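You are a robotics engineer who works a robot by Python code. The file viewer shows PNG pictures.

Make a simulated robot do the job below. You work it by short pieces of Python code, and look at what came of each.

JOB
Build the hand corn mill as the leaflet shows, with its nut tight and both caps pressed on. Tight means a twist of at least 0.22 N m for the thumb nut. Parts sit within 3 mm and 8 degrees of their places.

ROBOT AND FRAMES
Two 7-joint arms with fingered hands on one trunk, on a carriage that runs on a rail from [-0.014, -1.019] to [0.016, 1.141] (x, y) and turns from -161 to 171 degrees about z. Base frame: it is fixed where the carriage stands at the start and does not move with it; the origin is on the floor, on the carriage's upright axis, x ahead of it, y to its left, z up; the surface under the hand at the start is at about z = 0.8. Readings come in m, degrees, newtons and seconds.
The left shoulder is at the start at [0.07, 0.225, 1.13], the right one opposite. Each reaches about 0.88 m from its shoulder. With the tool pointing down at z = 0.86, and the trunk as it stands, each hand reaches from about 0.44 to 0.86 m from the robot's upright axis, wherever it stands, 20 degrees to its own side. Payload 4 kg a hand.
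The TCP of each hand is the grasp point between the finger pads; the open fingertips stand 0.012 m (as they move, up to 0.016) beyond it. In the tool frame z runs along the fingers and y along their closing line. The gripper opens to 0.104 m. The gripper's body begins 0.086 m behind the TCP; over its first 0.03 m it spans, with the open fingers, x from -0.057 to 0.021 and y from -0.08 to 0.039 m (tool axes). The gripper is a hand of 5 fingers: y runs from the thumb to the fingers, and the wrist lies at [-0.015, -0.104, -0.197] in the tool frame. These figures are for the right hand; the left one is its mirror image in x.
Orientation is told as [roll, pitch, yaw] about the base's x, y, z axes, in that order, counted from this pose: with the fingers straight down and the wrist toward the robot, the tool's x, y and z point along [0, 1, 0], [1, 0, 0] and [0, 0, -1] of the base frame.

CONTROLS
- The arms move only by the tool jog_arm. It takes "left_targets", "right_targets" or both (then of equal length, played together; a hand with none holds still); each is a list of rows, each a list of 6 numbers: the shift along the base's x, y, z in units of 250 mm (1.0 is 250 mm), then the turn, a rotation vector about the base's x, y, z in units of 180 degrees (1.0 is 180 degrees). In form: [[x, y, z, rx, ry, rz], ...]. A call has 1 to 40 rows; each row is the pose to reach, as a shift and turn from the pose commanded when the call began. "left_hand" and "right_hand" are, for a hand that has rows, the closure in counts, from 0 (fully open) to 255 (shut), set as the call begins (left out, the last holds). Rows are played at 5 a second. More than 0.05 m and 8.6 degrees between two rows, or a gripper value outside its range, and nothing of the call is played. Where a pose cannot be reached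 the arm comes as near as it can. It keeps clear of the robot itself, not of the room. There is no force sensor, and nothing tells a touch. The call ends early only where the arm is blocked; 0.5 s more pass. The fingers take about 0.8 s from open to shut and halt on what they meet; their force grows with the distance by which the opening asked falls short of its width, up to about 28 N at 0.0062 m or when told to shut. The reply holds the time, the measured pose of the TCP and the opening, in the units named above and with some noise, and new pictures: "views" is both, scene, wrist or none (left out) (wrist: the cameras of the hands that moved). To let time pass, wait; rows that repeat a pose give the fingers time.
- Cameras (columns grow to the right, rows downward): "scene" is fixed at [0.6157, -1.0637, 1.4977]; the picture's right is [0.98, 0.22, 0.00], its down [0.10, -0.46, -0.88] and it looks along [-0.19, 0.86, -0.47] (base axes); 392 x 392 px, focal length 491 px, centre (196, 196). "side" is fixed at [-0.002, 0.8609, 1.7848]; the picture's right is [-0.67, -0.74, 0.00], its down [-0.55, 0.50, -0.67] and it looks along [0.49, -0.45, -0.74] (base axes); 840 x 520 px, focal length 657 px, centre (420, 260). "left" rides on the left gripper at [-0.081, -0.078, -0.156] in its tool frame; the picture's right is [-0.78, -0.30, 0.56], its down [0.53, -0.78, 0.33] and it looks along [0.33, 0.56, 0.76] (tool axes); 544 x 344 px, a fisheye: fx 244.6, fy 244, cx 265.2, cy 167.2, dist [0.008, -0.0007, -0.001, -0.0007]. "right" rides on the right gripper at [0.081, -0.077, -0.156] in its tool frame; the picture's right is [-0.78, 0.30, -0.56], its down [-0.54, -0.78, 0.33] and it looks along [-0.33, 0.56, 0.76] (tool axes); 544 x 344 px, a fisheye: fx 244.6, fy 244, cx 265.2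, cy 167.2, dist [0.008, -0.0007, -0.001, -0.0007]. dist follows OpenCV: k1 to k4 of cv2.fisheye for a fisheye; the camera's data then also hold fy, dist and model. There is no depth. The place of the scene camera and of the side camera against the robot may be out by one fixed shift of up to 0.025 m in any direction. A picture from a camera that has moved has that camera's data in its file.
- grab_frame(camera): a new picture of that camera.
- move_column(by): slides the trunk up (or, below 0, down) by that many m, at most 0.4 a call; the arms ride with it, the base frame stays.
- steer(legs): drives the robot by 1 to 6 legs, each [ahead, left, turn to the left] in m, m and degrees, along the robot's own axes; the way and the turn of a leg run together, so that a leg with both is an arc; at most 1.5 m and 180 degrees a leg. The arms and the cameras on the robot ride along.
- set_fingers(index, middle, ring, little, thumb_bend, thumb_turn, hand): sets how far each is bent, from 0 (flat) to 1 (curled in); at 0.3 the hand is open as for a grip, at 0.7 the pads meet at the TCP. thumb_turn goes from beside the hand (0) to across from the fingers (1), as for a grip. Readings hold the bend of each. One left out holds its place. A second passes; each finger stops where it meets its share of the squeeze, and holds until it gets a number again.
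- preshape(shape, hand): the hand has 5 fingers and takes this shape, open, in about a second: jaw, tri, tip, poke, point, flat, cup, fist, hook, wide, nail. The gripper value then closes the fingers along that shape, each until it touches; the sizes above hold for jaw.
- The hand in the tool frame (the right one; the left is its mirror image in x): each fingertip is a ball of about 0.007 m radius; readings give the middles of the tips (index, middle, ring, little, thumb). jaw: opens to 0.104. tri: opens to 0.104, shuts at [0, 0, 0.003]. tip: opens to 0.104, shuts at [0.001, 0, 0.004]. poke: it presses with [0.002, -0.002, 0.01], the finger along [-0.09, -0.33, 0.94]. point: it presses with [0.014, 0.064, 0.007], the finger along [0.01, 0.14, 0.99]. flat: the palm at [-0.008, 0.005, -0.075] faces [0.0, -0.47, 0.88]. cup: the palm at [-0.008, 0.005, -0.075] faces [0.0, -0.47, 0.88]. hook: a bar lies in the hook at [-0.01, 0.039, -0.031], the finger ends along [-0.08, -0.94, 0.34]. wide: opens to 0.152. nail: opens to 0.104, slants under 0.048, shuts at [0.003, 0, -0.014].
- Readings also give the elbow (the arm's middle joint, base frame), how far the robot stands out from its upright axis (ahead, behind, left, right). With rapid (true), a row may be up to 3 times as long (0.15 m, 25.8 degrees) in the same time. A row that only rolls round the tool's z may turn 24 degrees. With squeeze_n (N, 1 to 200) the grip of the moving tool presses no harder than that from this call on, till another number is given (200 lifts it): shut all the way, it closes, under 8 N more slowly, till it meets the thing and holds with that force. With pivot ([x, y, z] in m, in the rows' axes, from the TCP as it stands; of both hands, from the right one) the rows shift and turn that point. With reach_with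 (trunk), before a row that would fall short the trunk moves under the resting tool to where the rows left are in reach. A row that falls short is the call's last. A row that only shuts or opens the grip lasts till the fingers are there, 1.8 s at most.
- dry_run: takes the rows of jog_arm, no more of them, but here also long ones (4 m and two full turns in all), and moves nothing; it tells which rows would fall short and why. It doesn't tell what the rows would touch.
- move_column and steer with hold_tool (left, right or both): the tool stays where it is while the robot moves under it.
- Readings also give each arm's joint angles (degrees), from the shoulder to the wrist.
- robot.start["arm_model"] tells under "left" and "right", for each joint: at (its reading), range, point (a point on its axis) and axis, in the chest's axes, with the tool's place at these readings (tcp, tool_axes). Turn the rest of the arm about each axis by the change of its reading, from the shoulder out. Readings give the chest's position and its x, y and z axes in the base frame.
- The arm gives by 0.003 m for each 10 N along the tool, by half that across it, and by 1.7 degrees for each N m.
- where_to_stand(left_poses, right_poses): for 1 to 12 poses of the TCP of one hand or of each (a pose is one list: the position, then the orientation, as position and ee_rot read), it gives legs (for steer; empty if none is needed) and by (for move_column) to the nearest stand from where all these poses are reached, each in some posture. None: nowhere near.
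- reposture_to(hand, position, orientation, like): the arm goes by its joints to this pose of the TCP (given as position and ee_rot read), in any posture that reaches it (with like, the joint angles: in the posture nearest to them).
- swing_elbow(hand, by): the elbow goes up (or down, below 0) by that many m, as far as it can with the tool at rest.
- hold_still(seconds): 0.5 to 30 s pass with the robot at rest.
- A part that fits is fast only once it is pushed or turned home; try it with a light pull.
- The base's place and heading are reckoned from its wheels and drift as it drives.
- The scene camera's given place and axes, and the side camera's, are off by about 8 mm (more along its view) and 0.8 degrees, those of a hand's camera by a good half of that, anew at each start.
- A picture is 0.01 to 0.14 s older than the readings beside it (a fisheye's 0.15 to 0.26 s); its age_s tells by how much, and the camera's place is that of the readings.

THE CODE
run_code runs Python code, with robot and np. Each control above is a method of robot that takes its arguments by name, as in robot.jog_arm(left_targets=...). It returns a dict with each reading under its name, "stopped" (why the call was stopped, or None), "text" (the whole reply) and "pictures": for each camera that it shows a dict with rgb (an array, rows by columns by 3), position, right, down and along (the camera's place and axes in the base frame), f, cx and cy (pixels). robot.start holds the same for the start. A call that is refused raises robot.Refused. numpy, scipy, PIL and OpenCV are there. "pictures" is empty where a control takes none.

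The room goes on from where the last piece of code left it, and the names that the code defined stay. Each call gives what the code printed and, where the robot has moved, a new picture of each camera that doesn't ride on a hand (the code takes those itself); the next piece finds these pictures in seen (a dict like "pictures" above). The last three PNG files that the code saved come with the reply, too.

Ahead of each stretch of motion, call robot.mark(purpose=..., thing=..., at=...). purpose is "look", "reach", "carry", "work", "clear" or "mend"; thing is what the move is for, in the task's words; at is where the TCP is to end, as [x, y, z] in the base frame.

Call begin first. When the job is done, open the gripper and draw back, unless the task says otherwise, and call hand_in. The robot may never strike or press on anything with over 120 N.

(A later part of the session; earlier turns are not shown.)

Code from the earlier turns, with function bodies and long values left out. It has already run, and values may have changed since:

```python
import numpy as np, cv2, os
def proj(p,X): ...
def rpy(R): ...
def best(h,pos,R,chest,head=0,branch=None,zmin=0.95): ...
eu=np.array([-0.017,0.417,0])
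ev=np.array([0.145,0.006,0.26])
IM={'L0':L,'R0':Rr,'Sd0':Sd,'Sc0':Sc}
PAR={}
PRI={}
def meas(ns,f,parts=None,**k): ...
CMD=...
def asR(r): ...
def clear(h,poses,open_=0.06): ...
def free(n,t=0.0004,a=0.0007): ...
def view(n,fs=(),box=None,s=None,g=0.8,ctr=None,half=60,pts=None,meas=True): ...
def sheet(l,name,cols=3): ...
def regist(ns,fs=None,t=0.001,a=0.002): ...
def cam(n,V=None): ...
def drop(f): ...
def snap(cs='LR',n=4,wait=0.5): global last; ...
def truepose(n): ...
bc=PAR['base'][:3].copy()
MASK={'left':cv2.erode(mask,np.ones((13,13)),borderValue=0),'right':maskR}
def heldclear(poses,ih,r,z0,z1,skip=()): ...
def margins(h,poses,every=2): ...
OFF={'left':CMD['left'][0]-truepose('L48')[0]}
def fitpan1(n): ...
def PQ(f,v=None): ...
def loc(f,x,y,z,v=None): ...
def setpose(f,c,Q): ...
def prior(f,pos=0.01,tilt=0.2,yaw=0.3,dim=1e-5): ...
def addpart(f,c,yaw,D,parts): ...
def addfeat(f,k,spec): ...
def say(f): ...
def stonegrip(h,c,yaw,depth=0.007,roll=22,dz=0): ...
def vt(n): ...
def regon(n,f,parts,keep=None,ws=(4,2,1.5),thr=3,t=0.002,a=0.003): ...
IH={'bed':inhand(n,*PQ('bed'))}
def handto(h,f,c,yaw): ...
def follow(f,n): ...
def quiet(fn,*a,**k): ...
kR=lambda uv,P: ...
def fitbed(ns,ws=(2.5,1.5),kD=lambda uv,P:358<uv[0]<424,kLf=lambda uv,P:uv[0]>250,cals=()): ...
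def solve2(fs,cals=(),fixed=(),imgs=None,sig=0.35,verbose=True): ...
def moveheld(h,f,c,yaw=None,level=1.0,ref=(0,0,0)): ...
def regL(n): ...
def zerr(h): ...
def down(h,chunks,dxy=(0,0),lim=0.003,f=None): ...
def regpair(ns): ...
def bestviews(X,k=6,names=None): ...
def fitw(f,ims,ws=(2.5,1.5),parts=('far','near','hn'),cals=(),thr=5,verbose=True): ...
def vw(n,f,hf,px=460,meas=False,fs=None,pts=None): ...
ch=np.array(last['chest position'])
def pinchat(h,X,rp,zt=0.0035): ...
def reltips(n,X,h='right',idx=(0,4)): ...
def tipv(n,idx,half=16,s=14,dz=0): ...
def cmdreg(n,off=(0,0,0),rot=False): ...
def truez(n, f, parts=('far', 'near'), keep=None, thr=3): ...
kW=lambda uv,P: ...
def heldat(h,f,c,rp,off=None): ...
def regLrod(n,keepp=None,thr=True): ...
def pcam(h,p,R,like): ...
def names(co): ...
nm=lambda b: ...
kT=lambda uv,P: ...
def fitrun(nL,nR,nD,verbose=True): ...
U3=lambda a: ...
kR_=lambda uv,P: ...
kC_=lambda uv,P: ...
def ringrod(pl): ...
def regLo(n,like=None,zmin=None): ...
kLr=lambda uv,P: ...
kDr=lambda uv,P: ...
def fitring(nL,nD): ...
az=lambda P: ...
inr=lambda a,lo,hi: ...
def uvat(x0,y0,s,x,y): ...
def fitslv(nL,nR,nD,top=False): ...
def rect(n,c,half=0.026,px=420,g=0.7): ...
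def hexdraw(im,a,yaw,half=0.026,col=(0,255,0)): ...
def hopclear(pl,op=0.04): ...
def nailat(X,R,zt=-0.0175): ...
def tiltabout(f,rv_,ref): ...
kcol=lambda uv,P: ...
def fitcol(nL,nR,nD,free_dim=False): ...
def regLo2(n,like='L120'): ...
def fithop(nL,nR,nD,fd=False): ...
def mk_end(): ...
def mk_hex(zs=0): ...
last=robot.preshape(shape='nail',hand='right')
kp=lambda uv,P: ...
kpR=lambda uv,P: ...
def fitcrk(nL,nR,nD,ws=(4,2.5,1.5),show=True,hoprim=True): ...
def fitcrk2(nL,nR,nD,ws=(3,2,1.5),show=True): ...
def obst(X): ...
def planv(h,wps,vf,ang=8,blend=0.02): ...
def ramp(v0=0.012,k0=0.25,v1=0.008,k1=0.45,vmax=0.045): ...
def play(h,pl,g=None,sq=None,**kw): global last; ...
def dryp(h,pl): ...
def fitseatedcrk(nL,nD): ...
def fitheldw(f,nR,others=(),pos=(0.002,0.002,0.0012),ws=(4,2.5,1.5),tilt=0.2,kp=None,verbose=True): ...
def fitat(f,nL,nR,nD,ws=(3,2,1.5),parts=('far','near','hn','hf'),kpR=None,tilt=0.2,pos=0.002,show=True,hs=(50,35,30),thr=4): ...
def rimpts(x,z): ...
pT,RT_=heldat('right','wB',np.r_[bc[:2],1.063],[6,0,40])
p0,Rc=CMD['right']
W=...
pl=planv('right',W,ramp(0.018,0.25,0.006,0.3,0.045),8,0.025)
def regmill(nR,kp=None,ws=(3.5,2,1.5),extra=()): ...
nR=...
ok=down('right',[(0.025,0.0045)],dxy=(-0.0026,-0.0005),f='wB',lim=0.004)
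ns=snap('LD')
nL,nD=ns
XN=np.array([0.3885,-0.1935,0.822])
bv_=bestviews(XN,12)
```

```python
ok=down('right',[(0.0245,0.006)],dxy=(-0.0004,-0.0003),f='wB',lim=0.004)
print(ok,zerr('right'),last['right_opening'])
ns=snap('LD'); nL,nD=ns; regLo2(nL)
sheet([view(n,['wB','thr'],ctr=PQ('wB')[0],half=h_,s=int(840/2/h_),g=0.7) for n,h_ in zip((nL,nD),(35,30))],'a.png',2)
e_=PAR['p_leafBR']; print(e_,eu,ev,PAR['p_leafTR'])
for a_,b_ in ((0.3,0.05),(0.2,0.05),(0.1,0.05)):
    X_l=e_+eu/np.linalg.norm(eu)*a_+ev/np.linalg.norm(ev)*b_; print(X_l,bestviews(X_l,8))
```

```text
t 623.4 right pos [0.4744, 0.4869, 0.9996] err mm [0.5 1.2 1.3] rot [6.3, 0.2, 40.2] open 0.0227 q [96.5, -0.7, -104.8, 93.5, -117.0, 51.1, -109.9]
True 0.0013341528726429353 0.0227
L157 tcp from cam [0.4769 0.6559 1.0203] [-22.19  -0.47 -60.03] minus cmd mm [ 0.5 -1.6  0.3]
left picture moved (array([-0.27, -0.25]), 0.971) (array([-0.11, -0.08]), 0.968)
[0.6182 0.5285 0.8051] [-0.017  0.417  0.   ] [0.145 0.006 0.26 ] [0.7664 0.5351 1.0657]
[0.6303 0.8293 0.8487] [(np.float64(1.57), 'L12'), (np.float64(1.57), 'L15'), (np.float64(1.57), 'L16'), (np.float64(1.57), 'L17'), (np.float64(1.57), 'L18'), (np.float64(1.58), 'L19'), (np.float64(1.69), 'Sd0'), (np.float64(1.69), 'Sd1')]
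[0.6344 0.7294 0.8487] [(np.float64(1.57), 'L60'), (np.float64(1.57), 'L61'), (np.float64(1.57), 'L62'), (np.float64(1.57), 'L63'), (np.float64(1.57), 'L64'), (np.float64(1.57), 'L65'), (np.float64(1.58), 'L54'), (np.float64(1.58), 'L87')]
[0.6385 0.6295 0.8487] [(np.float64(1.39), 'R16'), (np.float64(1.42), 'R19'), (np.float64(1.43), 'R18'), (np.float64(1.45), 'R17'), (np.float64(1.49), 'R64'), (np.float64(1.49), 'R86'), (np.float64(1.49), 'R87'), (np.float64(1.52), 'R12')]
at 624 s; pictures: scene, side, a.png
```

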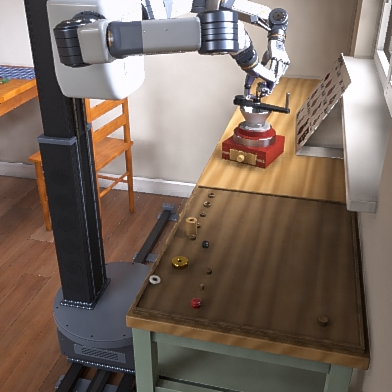

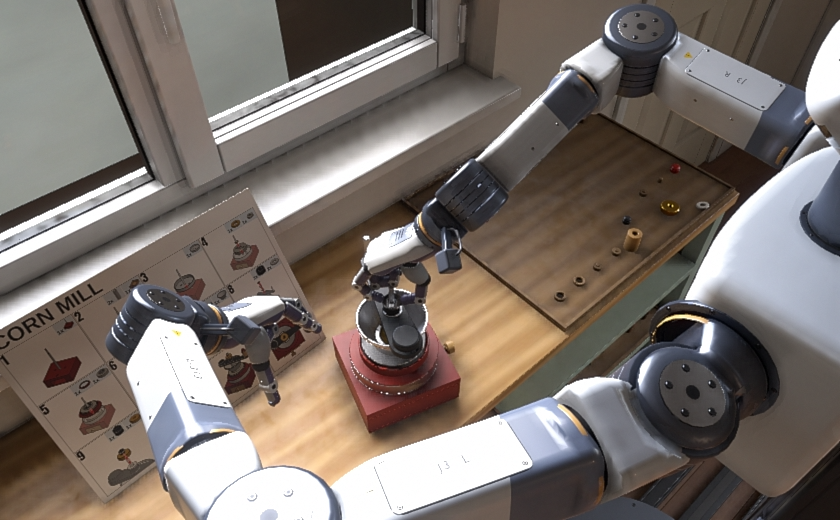

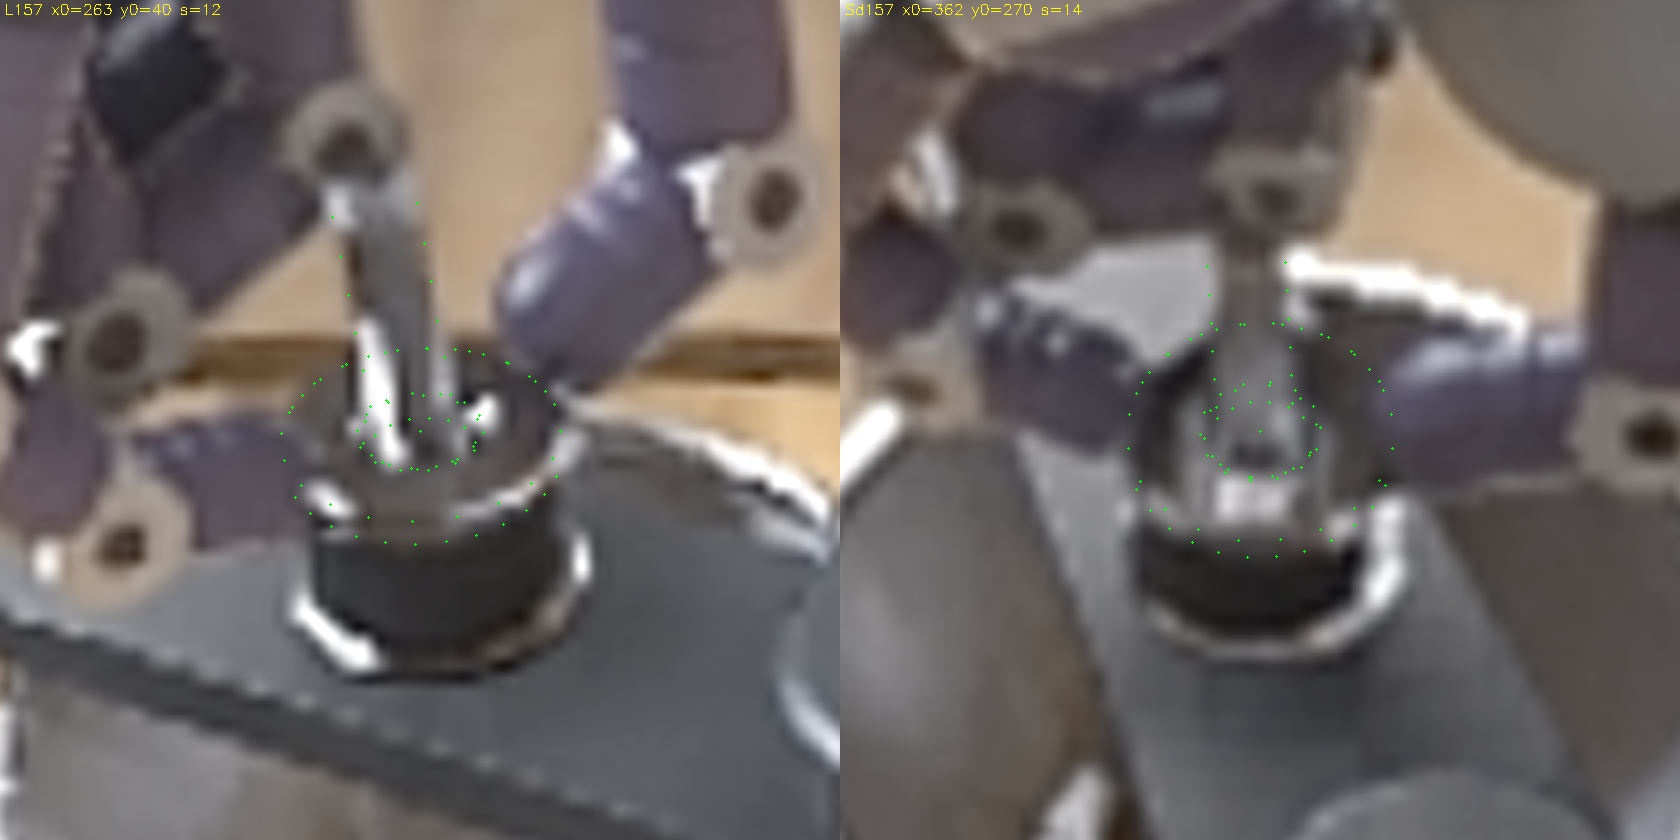

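```python
def leafrect(n,a0,a1,b0,b1,ppm=4500,g=0.8):
    A_,B_=np.meshgrid(np.linspace(a1,a0,int((a1-a0)*ppm)),np.linspace(b1,b0,int((b1-b0)*ppm)))
    P_=e_+A_.reshape(-1,1)*eu/np.linalg.norm(eu)+B_.reshape(-1,1)*ev/np.linalg.norm(ev)
    uv=proj(cam(n),P_).astype(np.float32); im=cv2.remap(np.array(IM[n]['rgb'],np.float32),uv[:,0].reshape(A_.shape),uv[:,1].reshape(A_.shape),cv2.INTER_CUBIC)
    im=im/np.percentile(im,97); im=(255*np.clip(im,0,1)**g).astype(np.uint8).copy(); cv2.putText(im,n,(4,14),0,0.5,(0,0,255),1); return im
sheet([leafrect(n,0,0.42,0,0.1) for n in ('Sd0','L16','L62','R142')],'a.png',1)
```

```text
at 624 s; pictures: a.png
```

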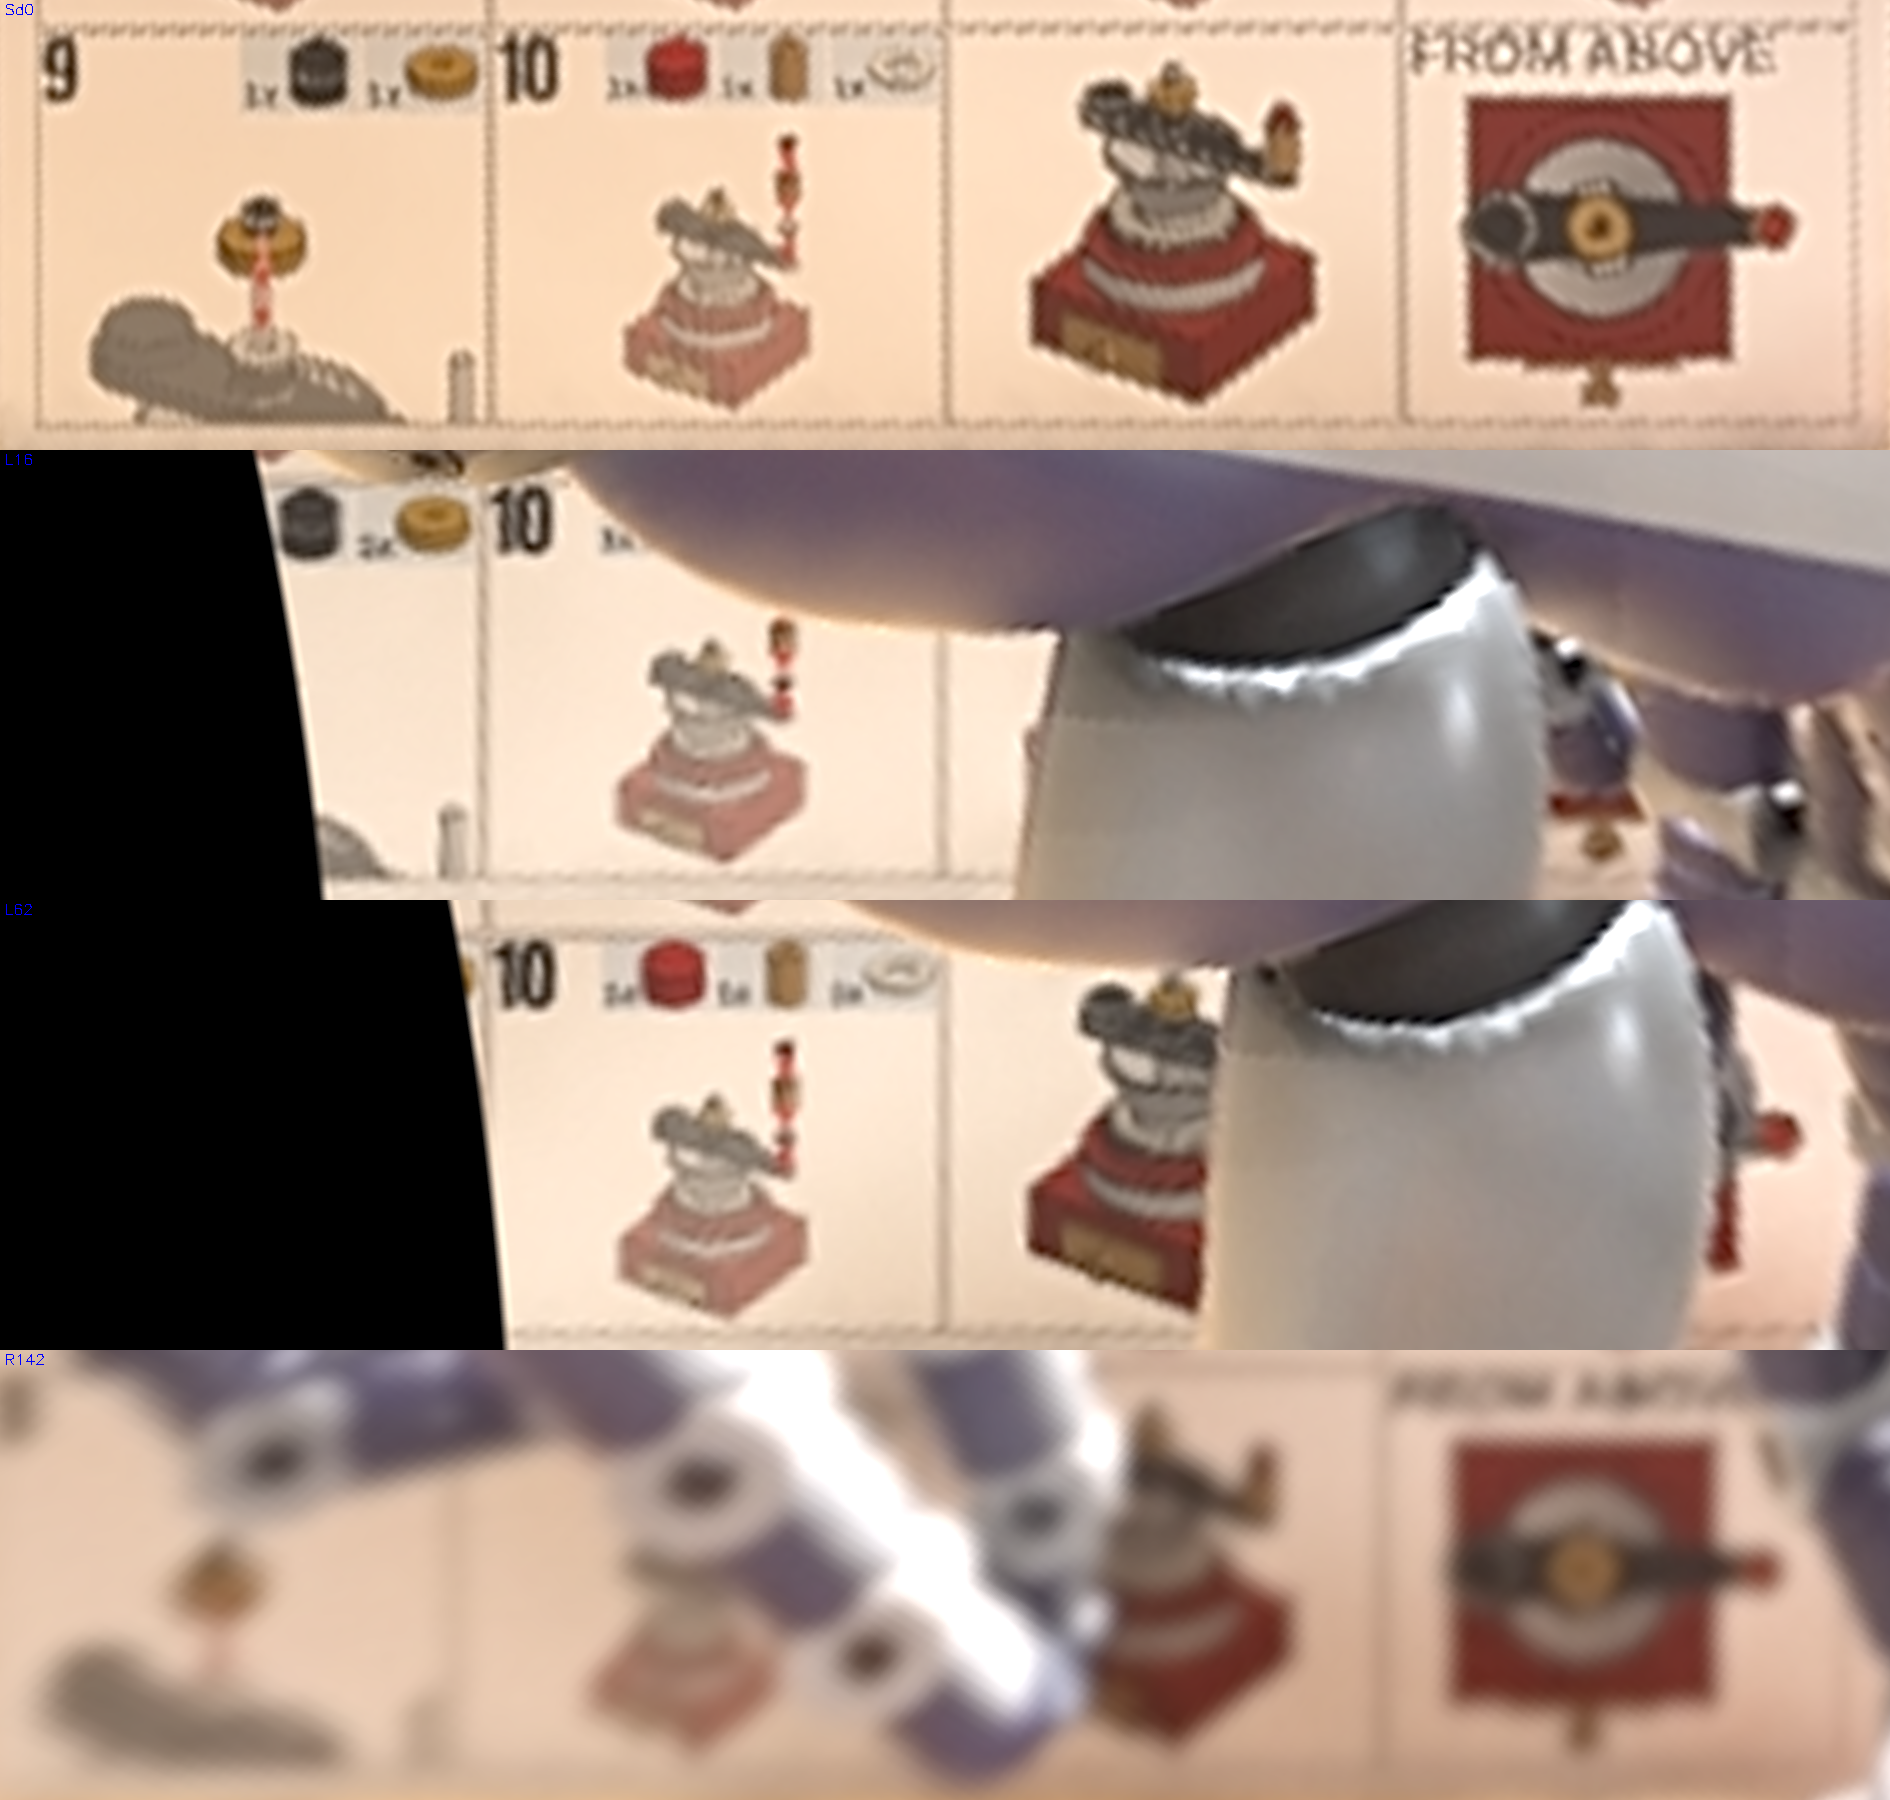

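```python
for h,br in (('right',-1),('right',1),('left',1),('left',-1)):
    print(h,br)
    for z in (1.05,1.015):
        o=[]
        for yw in range(-180,181,20):
            m=best(h,np.r_[bc[:2],z],asR([0,0,yw]),ch,branch=br); o.append('%d:%d(%d)'%(yw,m[0],m[1][6]) if m[0]>-99 else '%d:-'%yw)
        print('  ',z,' '.join(o))
for yw in (-80,-60,-40,-20,0):
    m=best('right',np.array([0.3885,-0.1935,0.823]),asR([0,0,yw]),ch,branch=-1); print(yw,round(float(m[0])),np.round(m[1]))
print([(j['range']) for j in robot.start['arm_model']['right']['joints']] if 'joints' in robot.start['arm_model']['right'] else robot.start['arm_model']['right'])
```

```text
right -1
   1.05 -180:- -160:- -140:- -120:- -100:- -80:- -60:- -40:- -20:3(-67) 0:9(-81) 20:15(-97) 40:20(-117) 60:24(-143) 80:13(158) 100:22(149) 120:17(124) 140:9(101) 160:- 180:-
   1.015 -180:- -160:- -140:- -120:- -100:- -80:- -60:- -40:- -20:3(-70) 0:9(-84) 20:15(-101) 40:20(-121) 60:24(-143) 80:10(161) 100:21(148) 120:17(123) 140:9(99) 160:- 180:-
right 1
   1.05 -180:- -160:- -140:- -120:- -100:- -80:- -60:- -40:- -20:3(112) 0:9(98) 20:15(82) 40:20(62) 60:24(36) 80:24(4) 100:22(-28) 120:17(-55) 140:9(-78) 160:- 180:-
   1.015 -180:- -160:- -140:- -120:- -100:- -80:- -60:- -40:- -20:3(109) 0:9(95) 20:15(78) 40:20(58) 60:24(36) 80:24(4) 100:22(-28) 120:17(-56) 140:9(-80) 160:- 180:-
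left 1
   1.05 -180:16(-136) -160:22(-122) -140:26(-103) -120:33(-82) -100:40(-60) -80:32(-34) -60:24(-12) -40:17(7) -20:12(29) 0:10(58) 20:10(93) 40:14(123) 60:20(142) 80:15(156) 100:5(166) 120:-2(174) 140:7(-164) 160:14(-155) 180:16(-136)
   1.015 -180:18(-136) -160:24(-123) -140:29(-103) -120:36(-83) -100:40(-61) -80:33(-36) -60:25(-17) -40:18(4) -20:12(27) 0:10(50) 20:11(87) 40:15(125) 60:20(144) 80:13(158) 100:3(166) 120:0(-172) 140:8(-163) 160:14(-154) 180:18(-136)
left -1
   1.05 -180:16(43) -160:23(57) -140:28(76) -120:35(97) -100:40(119) -80:32(137) -60:17(145) -40:16(-155) -20:12(-150) 0:10(-121) 20:10(-86) 40:14(-56) 60:20(-37) 80:18(-23) 100:16(-11) 120:13(-1) 140:14(11) 160:14(24) 180:16(43)
   1.015 -180:18(43) -160:24(56) -140:30(76) -120:37(96) -100:40(118) -80:33(136) -60:18(148) -40:18(-150) -20:12(-152) 0:10(-129) 20:11(-92) 40:15(-54) 60:20(-35) 80:17(-20) 100:17(-8) 120:14(3) 140:14(12) 160:14(25) 180:18(43)
-80 22 [  80.   76. -123.  115. -142.   80.  -41.]
-60 10 [  84.   81. -129.  118. -154.   69.  -54.]
-40 12 [  85.  -11.  130.  119.  -18.  -58. -102.]
-20 18 [-48. 111. -14. 116.  -6. -35. 133.]
0 33 [-24. 100. -30. 111.  -4. -17. 102.]
{'at': [98.04, 31.05, -67.72, 93.48, -114.27, 97.21, -124.01], 'range': [[-66.0, 170.0], [-23.0, 147.0], [-147.0, 147.0], [2.0, 144.0], [-164.0, 164.0], [-115.0, 115.0], [-172.0, 172.0]], 'point': [[0.07, -0.155, 0.0], [0.07, -0.225, 0.0], [0.1565, -0.2776, 0.0122], [0.3668, -0.3845, 0.0496], [0.4218, -0.3096, 0.097], [0.5018, -0.1306, 0.1914], [0.5349, -0.1306, 0.1475]], 'axis': [[0.0, -1.0, 0.0], [0.1399, 0.0, -0.9902], [0.8483, -0.5158, 0.1199], [-0.3231, -0.3248, 0.8889], [0.3674, 0.8226, 0.4341], [-0.6623, 0.559, -0.4988], [0.6018, 0.0002, -0.7987]], 'slides': [False, False, False, False, False, False, False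], 'tcp': [0.6062, -0.1156, -0.0058], 'tool_axes': [[-0.0004, 1.0, 0.0], [1.0, 0.0004, -0.0001], [-0.0001, 0.0, -1.0]]}
at 624 s; pictures: none, as the robot has not moved
```

```python
NP_={'far':('far','0,0,0,r',14,80),'near':('near','0,0,-h,r',14,80),'hn':('near','0,0,0,ri',6,70),'htop':('circ','0,0,0,ri',12),'top':('circ','0,0,0,r',24),'tn':('near','0,0,0,r',12,70),'cc':('pt','0,0,0'),'sil':('sil','0,0,-0.002,-h+0.002,r',3)}
addpart('nt',[0.3885,-0.1935,0.828],0,{'r':0.0185,'ri':0.005,'h':0.011},NP_)
OFF['right']=np.array([0.0,-0.0005,0.0])
p0,Rc=CMD['right']
Rw=asR([0,0,-80]); pw=np.array([0.3885,-0.1935,0.858])-Rw@np.array([-0.0025,0,0])+OFF['right']
W=[(p0+[0,0,0.068],Rc),(np.array([0.46,0.36,1.06]),[3,0,22]),(np.array([0.42,0.0,0.99]),[0,0,-48]),(pw+[0,0.015,0.045],[0,0,-77]),(pw,Rw)]
pl=planv('right',W,ramp(),8,0.015)
print(clear('right',pl[3:],0.03),margins('right',pl))
if dryp('right',pl+[(pw-[0,0,0.036],Rw)]):
    robot.mark(purpose='clear',thing='steel washer',at=[float(x) for x in p0+[0,0,0.068]])
    play('right',[(p0,Rc)]*2,g=160)
    robot.mark(purpose='reach',thing='thumb nut',at=[0.3885,-0.1935,0.825])
    play('right',pl)
    last=robot.preshape(shape='tri',hand='right')
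    ns=snap('LRDC'); nL,nR,nD,nC=ns; regLo2(nL); cmdreg(nR,OFF['right'])
    PAR['wB'][:5]=[bc[0],bc[1],1.008,0,0]; PAR['wB'][6]=0.0143; drop('wB')
    sheet([view(nR,['nt'],box=(140,130,320,300),s=5,g=0.6),view(nL,['wB'],ctr=PQ('wB')[0],half=35,s=12,g=0.7),view(nD,['wB'],ctr=PQ('wB')[0],half=30,s=14,g=0.7),view(nC,['nt'],ctr=PQ('nt')[0],half=30,s=14,g=0.7)],'a.png',2)
```

```text
{'rod': (0.016, 0, 14)} [23, 24, 31, 25, 15, 9, 5, 4, 7, 14, 21, 20, 20]
24 rows: every row is in reach
right 
t 627.9 right pos [0.4728, 0.4869, 0.9968] err mm [-1.1  1.2 -1.5] rot [6.3, 0.2, 40.2] open 0.0402 q [96.4, -0.7, -104.9, 93.5, -117.0, 51.1, -109.9]
t 633.0 right pos [0.3897, -0.1927, 0.8582] err mm [-1.3  0.9  0.2] rot [0.3, 0.1, -79.5] open 0.0402 q [96.1, 79.2, -132.4, 119.9, -138.8, 82.8, -44.1]
L158 tcp from cam [0.4771 0.656  1.0203] [-22.19  -0.47 -60.03] minus cmd mm [ 0.7 -1.5  0.3]
R158 tcp from cam [ 0.3908 -0.1932  0.8594] [  0.36   0.14 -79.46] minus cmd mm [-0.2  0.4  1.4]
left picture moved (array([-0.18, -0.26]), 0.972) (array([-0.03, -0.06]), 0.975)
at 635 s; pictures: scene, side, a.png
```

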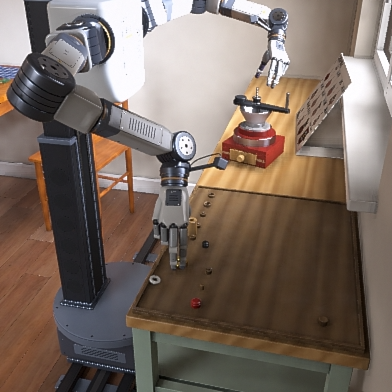

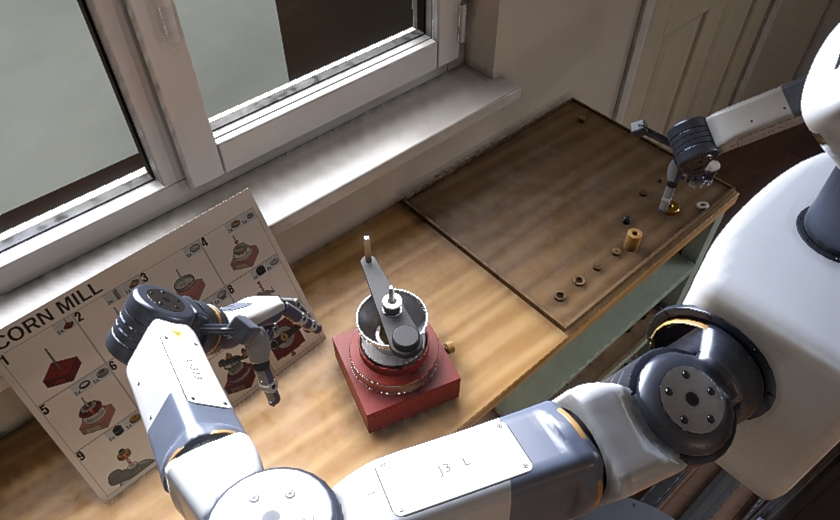

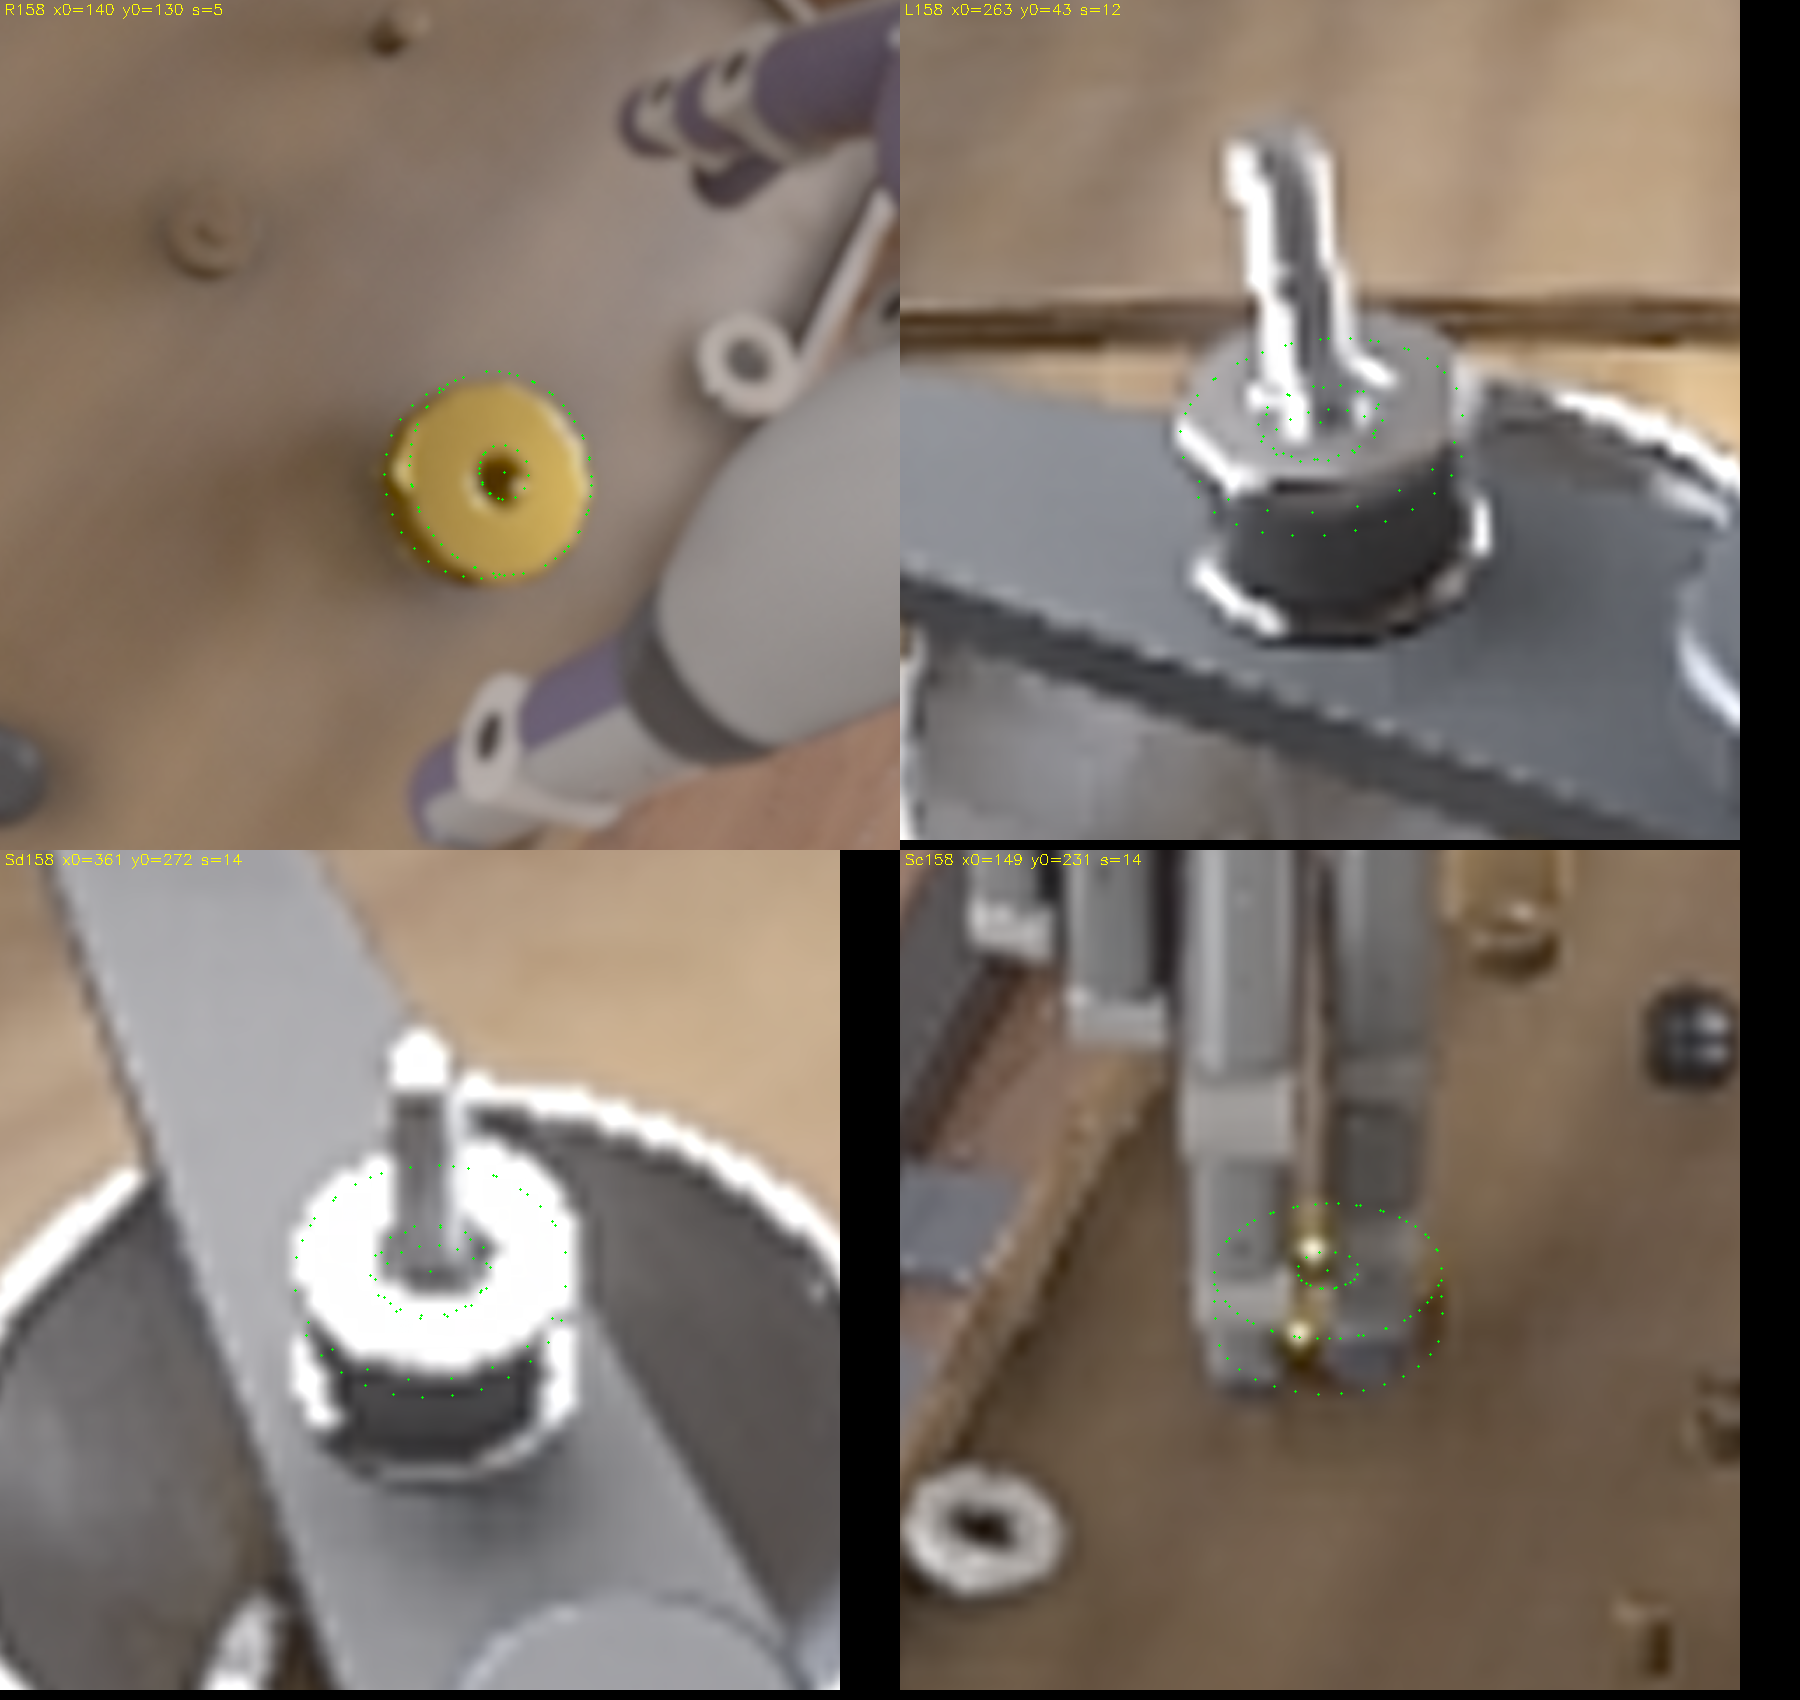

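```python
PAR['wB'][2]=1.0105; PAR['wB'][8]=0.0035
PRI['wB']=(PAR['wB'].copy(),np.r_[0.001,0.001,0.003,0.05,0.05,1e-5,0.001,1e-5,0.001]); drop('wB')
for w in (2,1.5):
    meas([nL,nD],'wB',['top'],w=w,thr=5); meas([nL],'wB',['near'],w=1.2,thr=4); solve2(['wB'],verbose=(w==1.5))
say('wB')
PRI['nt']=(PAR['nt'].copy(),np.r_[0.004,0.004,0.004,1e-4,1e-4,1e-5,0.002,0.001,0.003]); drop('nt')
for w in (3,2,1.5):
    meas([nR],'nt',['far','near','tn','hn'],w=w,thr=3)
    meas(['Sc157','Sc155'],'nt',['far','near'],w=min(w,2),thr=4); meas(['Sd157'],'nt',['far','near'],w=min(w,2),thr=4)
    meas(['L23','L21'],'nt',['far','near','tn'],w=w,thr=4)
    solve2(['nt'],['L23','L21'],fixed=['bed','base'],verbose=(w==1.5)) if False else solve2(['nt'],verbose=(w==1.5))
say('nt')
sheet([view(n,['nt'],ctr=PQ('nt')[0],half=h_,s=int(300/h_),g=0.7) for n,h_ in ((nR,30),('Sc157',15),('Sd157',15),('L23',22),('L21',22))]+[view(nL,['wB'],ctr=PQ('wB')[0],half=25,s=12,g=0.7)],'a.png',3)
print(np.round(np.array(last['right_fingertips'])*1000,1).tolist())
```

```text
wB [ 473.4  488.  1011.3   -0.8   -3.7 2265. ] +- [ 0.2  0.3  0.4 19.  17.7  0. ]
{('L158', 'wB'): (27, 0.36), ('Sd158', 'wB'): (19, 0.13)}
wB c [0.4734 0.488  1.0113] from rod mm [-0.8 -0.4] axis deg [-0.2  0. ] yaw 129.8 {'r': np.float64(14.9), 'ri': np.float64(5.9), 'h': np.float64(2.8)}
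Traceback (most recent call last):
  File "code12", line 10, in meas
    for p_ in (parts or FN[f]): edges(n,f,p_,**k)
                                ~~~~~^^^^^^^^^^^^
  File "code11", line 27, in edges
    p=cam(n); P,T=FN[f][part](PAR[f],p['position']); uv=proj(p,P); t=proj(p,P+T*1e-4)-uv; t/=np.linalg.norm(t,axis=1)[:,None]; nn=np.stack([t[:,1],-t[:,0]],1)
  File "code39", line 5, in cam
    p=_cam(n,V); k='I'+n[0]
  File "code15", line 4, in cam
    V=V or {}; p=dict(IM[n]); k=ckey(n); c=V.get('cal'+k,CAL[k]); R=camR(p); pos=np.array(p['position'])+R@c[:3]; R=R@Rot.from_rotvec(c[3:]).as_matrix()
                      ~~^^^
KeyError: 'Sc157'
at 635 s; pictures: none, as the robot has not moved
```

```python
PRI['sp']=(PAR['sp'].copy(),np.r_[0.001,0.001,0.003,0.03,0.03,1e-5,0.001,1e-5,0.002]); drop('sp')
for w in (2,1.5):
    meas(['L151','Sd151','L155','Sd155'],'sp',['top'],w=w,thr=4); meas(['L151','Sd151'],'sp',['near','sil'],w=1.5,thr=4); solve2(['sp'],verbose=(w==1.5))
say('sp')
PRI['wA']=(PAR['wA'].copy(),np.r_[0.001,0.001,0.003,0.03,0.03,1e-5,0.001,1e-5,0.001]); drop('wA')
for w in (2,1.5):
    meas(['L146','Sd146'],'wA',['top'],w=w,thr=4); meas(['L146'],'wA',['near'],w=1.2,thr=4); solve2(['wA'],verbose=(w==1.5))
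say('wA')
ctr_=np.r_[bc[:2],1.003]
sheet([view(n,fs,ctr=ctr_,half=24,s=13,g=0.7,meas=False) for n,fs in (('L146',['wA']),('L151',['sp']),('L158',['wB']),('L146',[]),('L151',[]),('L158',[]))],'b.png',3)
print([k for k in IM if k.startswith('Sc')][-8:])
drop('nt')
for w in (3,2,1.5):
    meas([nR],'nt',['far','near','tn','hn'],w=w,thr=3)
    meas(['Sc152','Sc151'],'nt',['far','near'],w=min(w,2),thr=4); meas(['Sd157'],'nt',['far','near'],w=min(w,2),thr=4)
    meas(['L23','L21'],'nt',['far','near','tn'],w=w,thr=4)
    solve2(['nt'],verbose=(w==1.5))
say('nt')
sheet([view(n,['nt'],ctr=PQ('nt')[0],half=h_,s=int(300/h_),g=0.7) for n,h_ in ((nR,30),('Sc152',15),('Sd157',15),('L23',22),('L21',22))],'a.png',3)
print(np.round(np.array(last['right_fingertips'])*1000,1).tolist())
```

```text
sp [ 473.9  489.4 1007.3   37.8   20.2    0.1] +- [ 0.2  0.2  0.3 12.6 13.   0. ]
{('L151', 'sp'): (39, 0.39), ('Sd151', 'sp'): (39, 0.18), ('L155', 'sp'): (20, 0.55), ('Sd155', 'sp'): (19, 0.15)}
sp c [0.4739 0.4894 1.0073] from rod mm [-0.3  1.1] axis deg [ 1.2 -2.2] yaw 0.0 {'r': np.float64(12.7), 'ri': np.float64(5.9), 'h': np.float64(13.8)}
wA [473.9 488.7 993.3  18.2  16.9 699.1] +- [ 0.2  0.3  0.4 15.7 15.4  0. ]
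{('L146', 'wA'): (32, 0.32), ('Sd146', 'wA'): (19, 0.15)}
wA c [0.4739 0.4887 0.9933] from rod mm [-0.3  0.3] axis deg [ 1. -1.] yaw 40.1 {'r': np.float64(15.0), 'ri': np.float64(5.9), 'h': np.float64(2.9)}
['Sc132', 'Sc133', 'Sc135', 'Sc141', 'Sc147', 'Sc151', 'Sc152', 'Sc158']
nt [ 388.1 -191.5  826.8    0.     0.     0. ] +- [0.1 0.1 0.1 0.1 0.1 0. ]
{('R158', 'nt'): (38, 0.65), ('Sc152', 'nt'): (26, 0.16), ('Sc151', 'nt'): (26, 0.25), ('Sd157', 'nt'): (26, 0.23), ('L23', 'nt'): (40, 0.24), ('L21', 'nt'): (38, 0.49)}
nt c [ 0.3881 -0.1915  0.8268] from rod mm [ -86.  -679.9] axis deg [ 0. -0.] yaw 0.0 {'r': np.float64(18.4), 'ri': np.float64(3.9), 'h': np.float64(10.4)}
[[9.2, 57.4, 3.3], [-9.4, 58.7, 4.2], [-25.8, -7.5, -54.5], [-36.0, -8.3, -61.4], [-0.6, -59.0, 1.1]]
at 635 s; pictures: b.png, a.png
```

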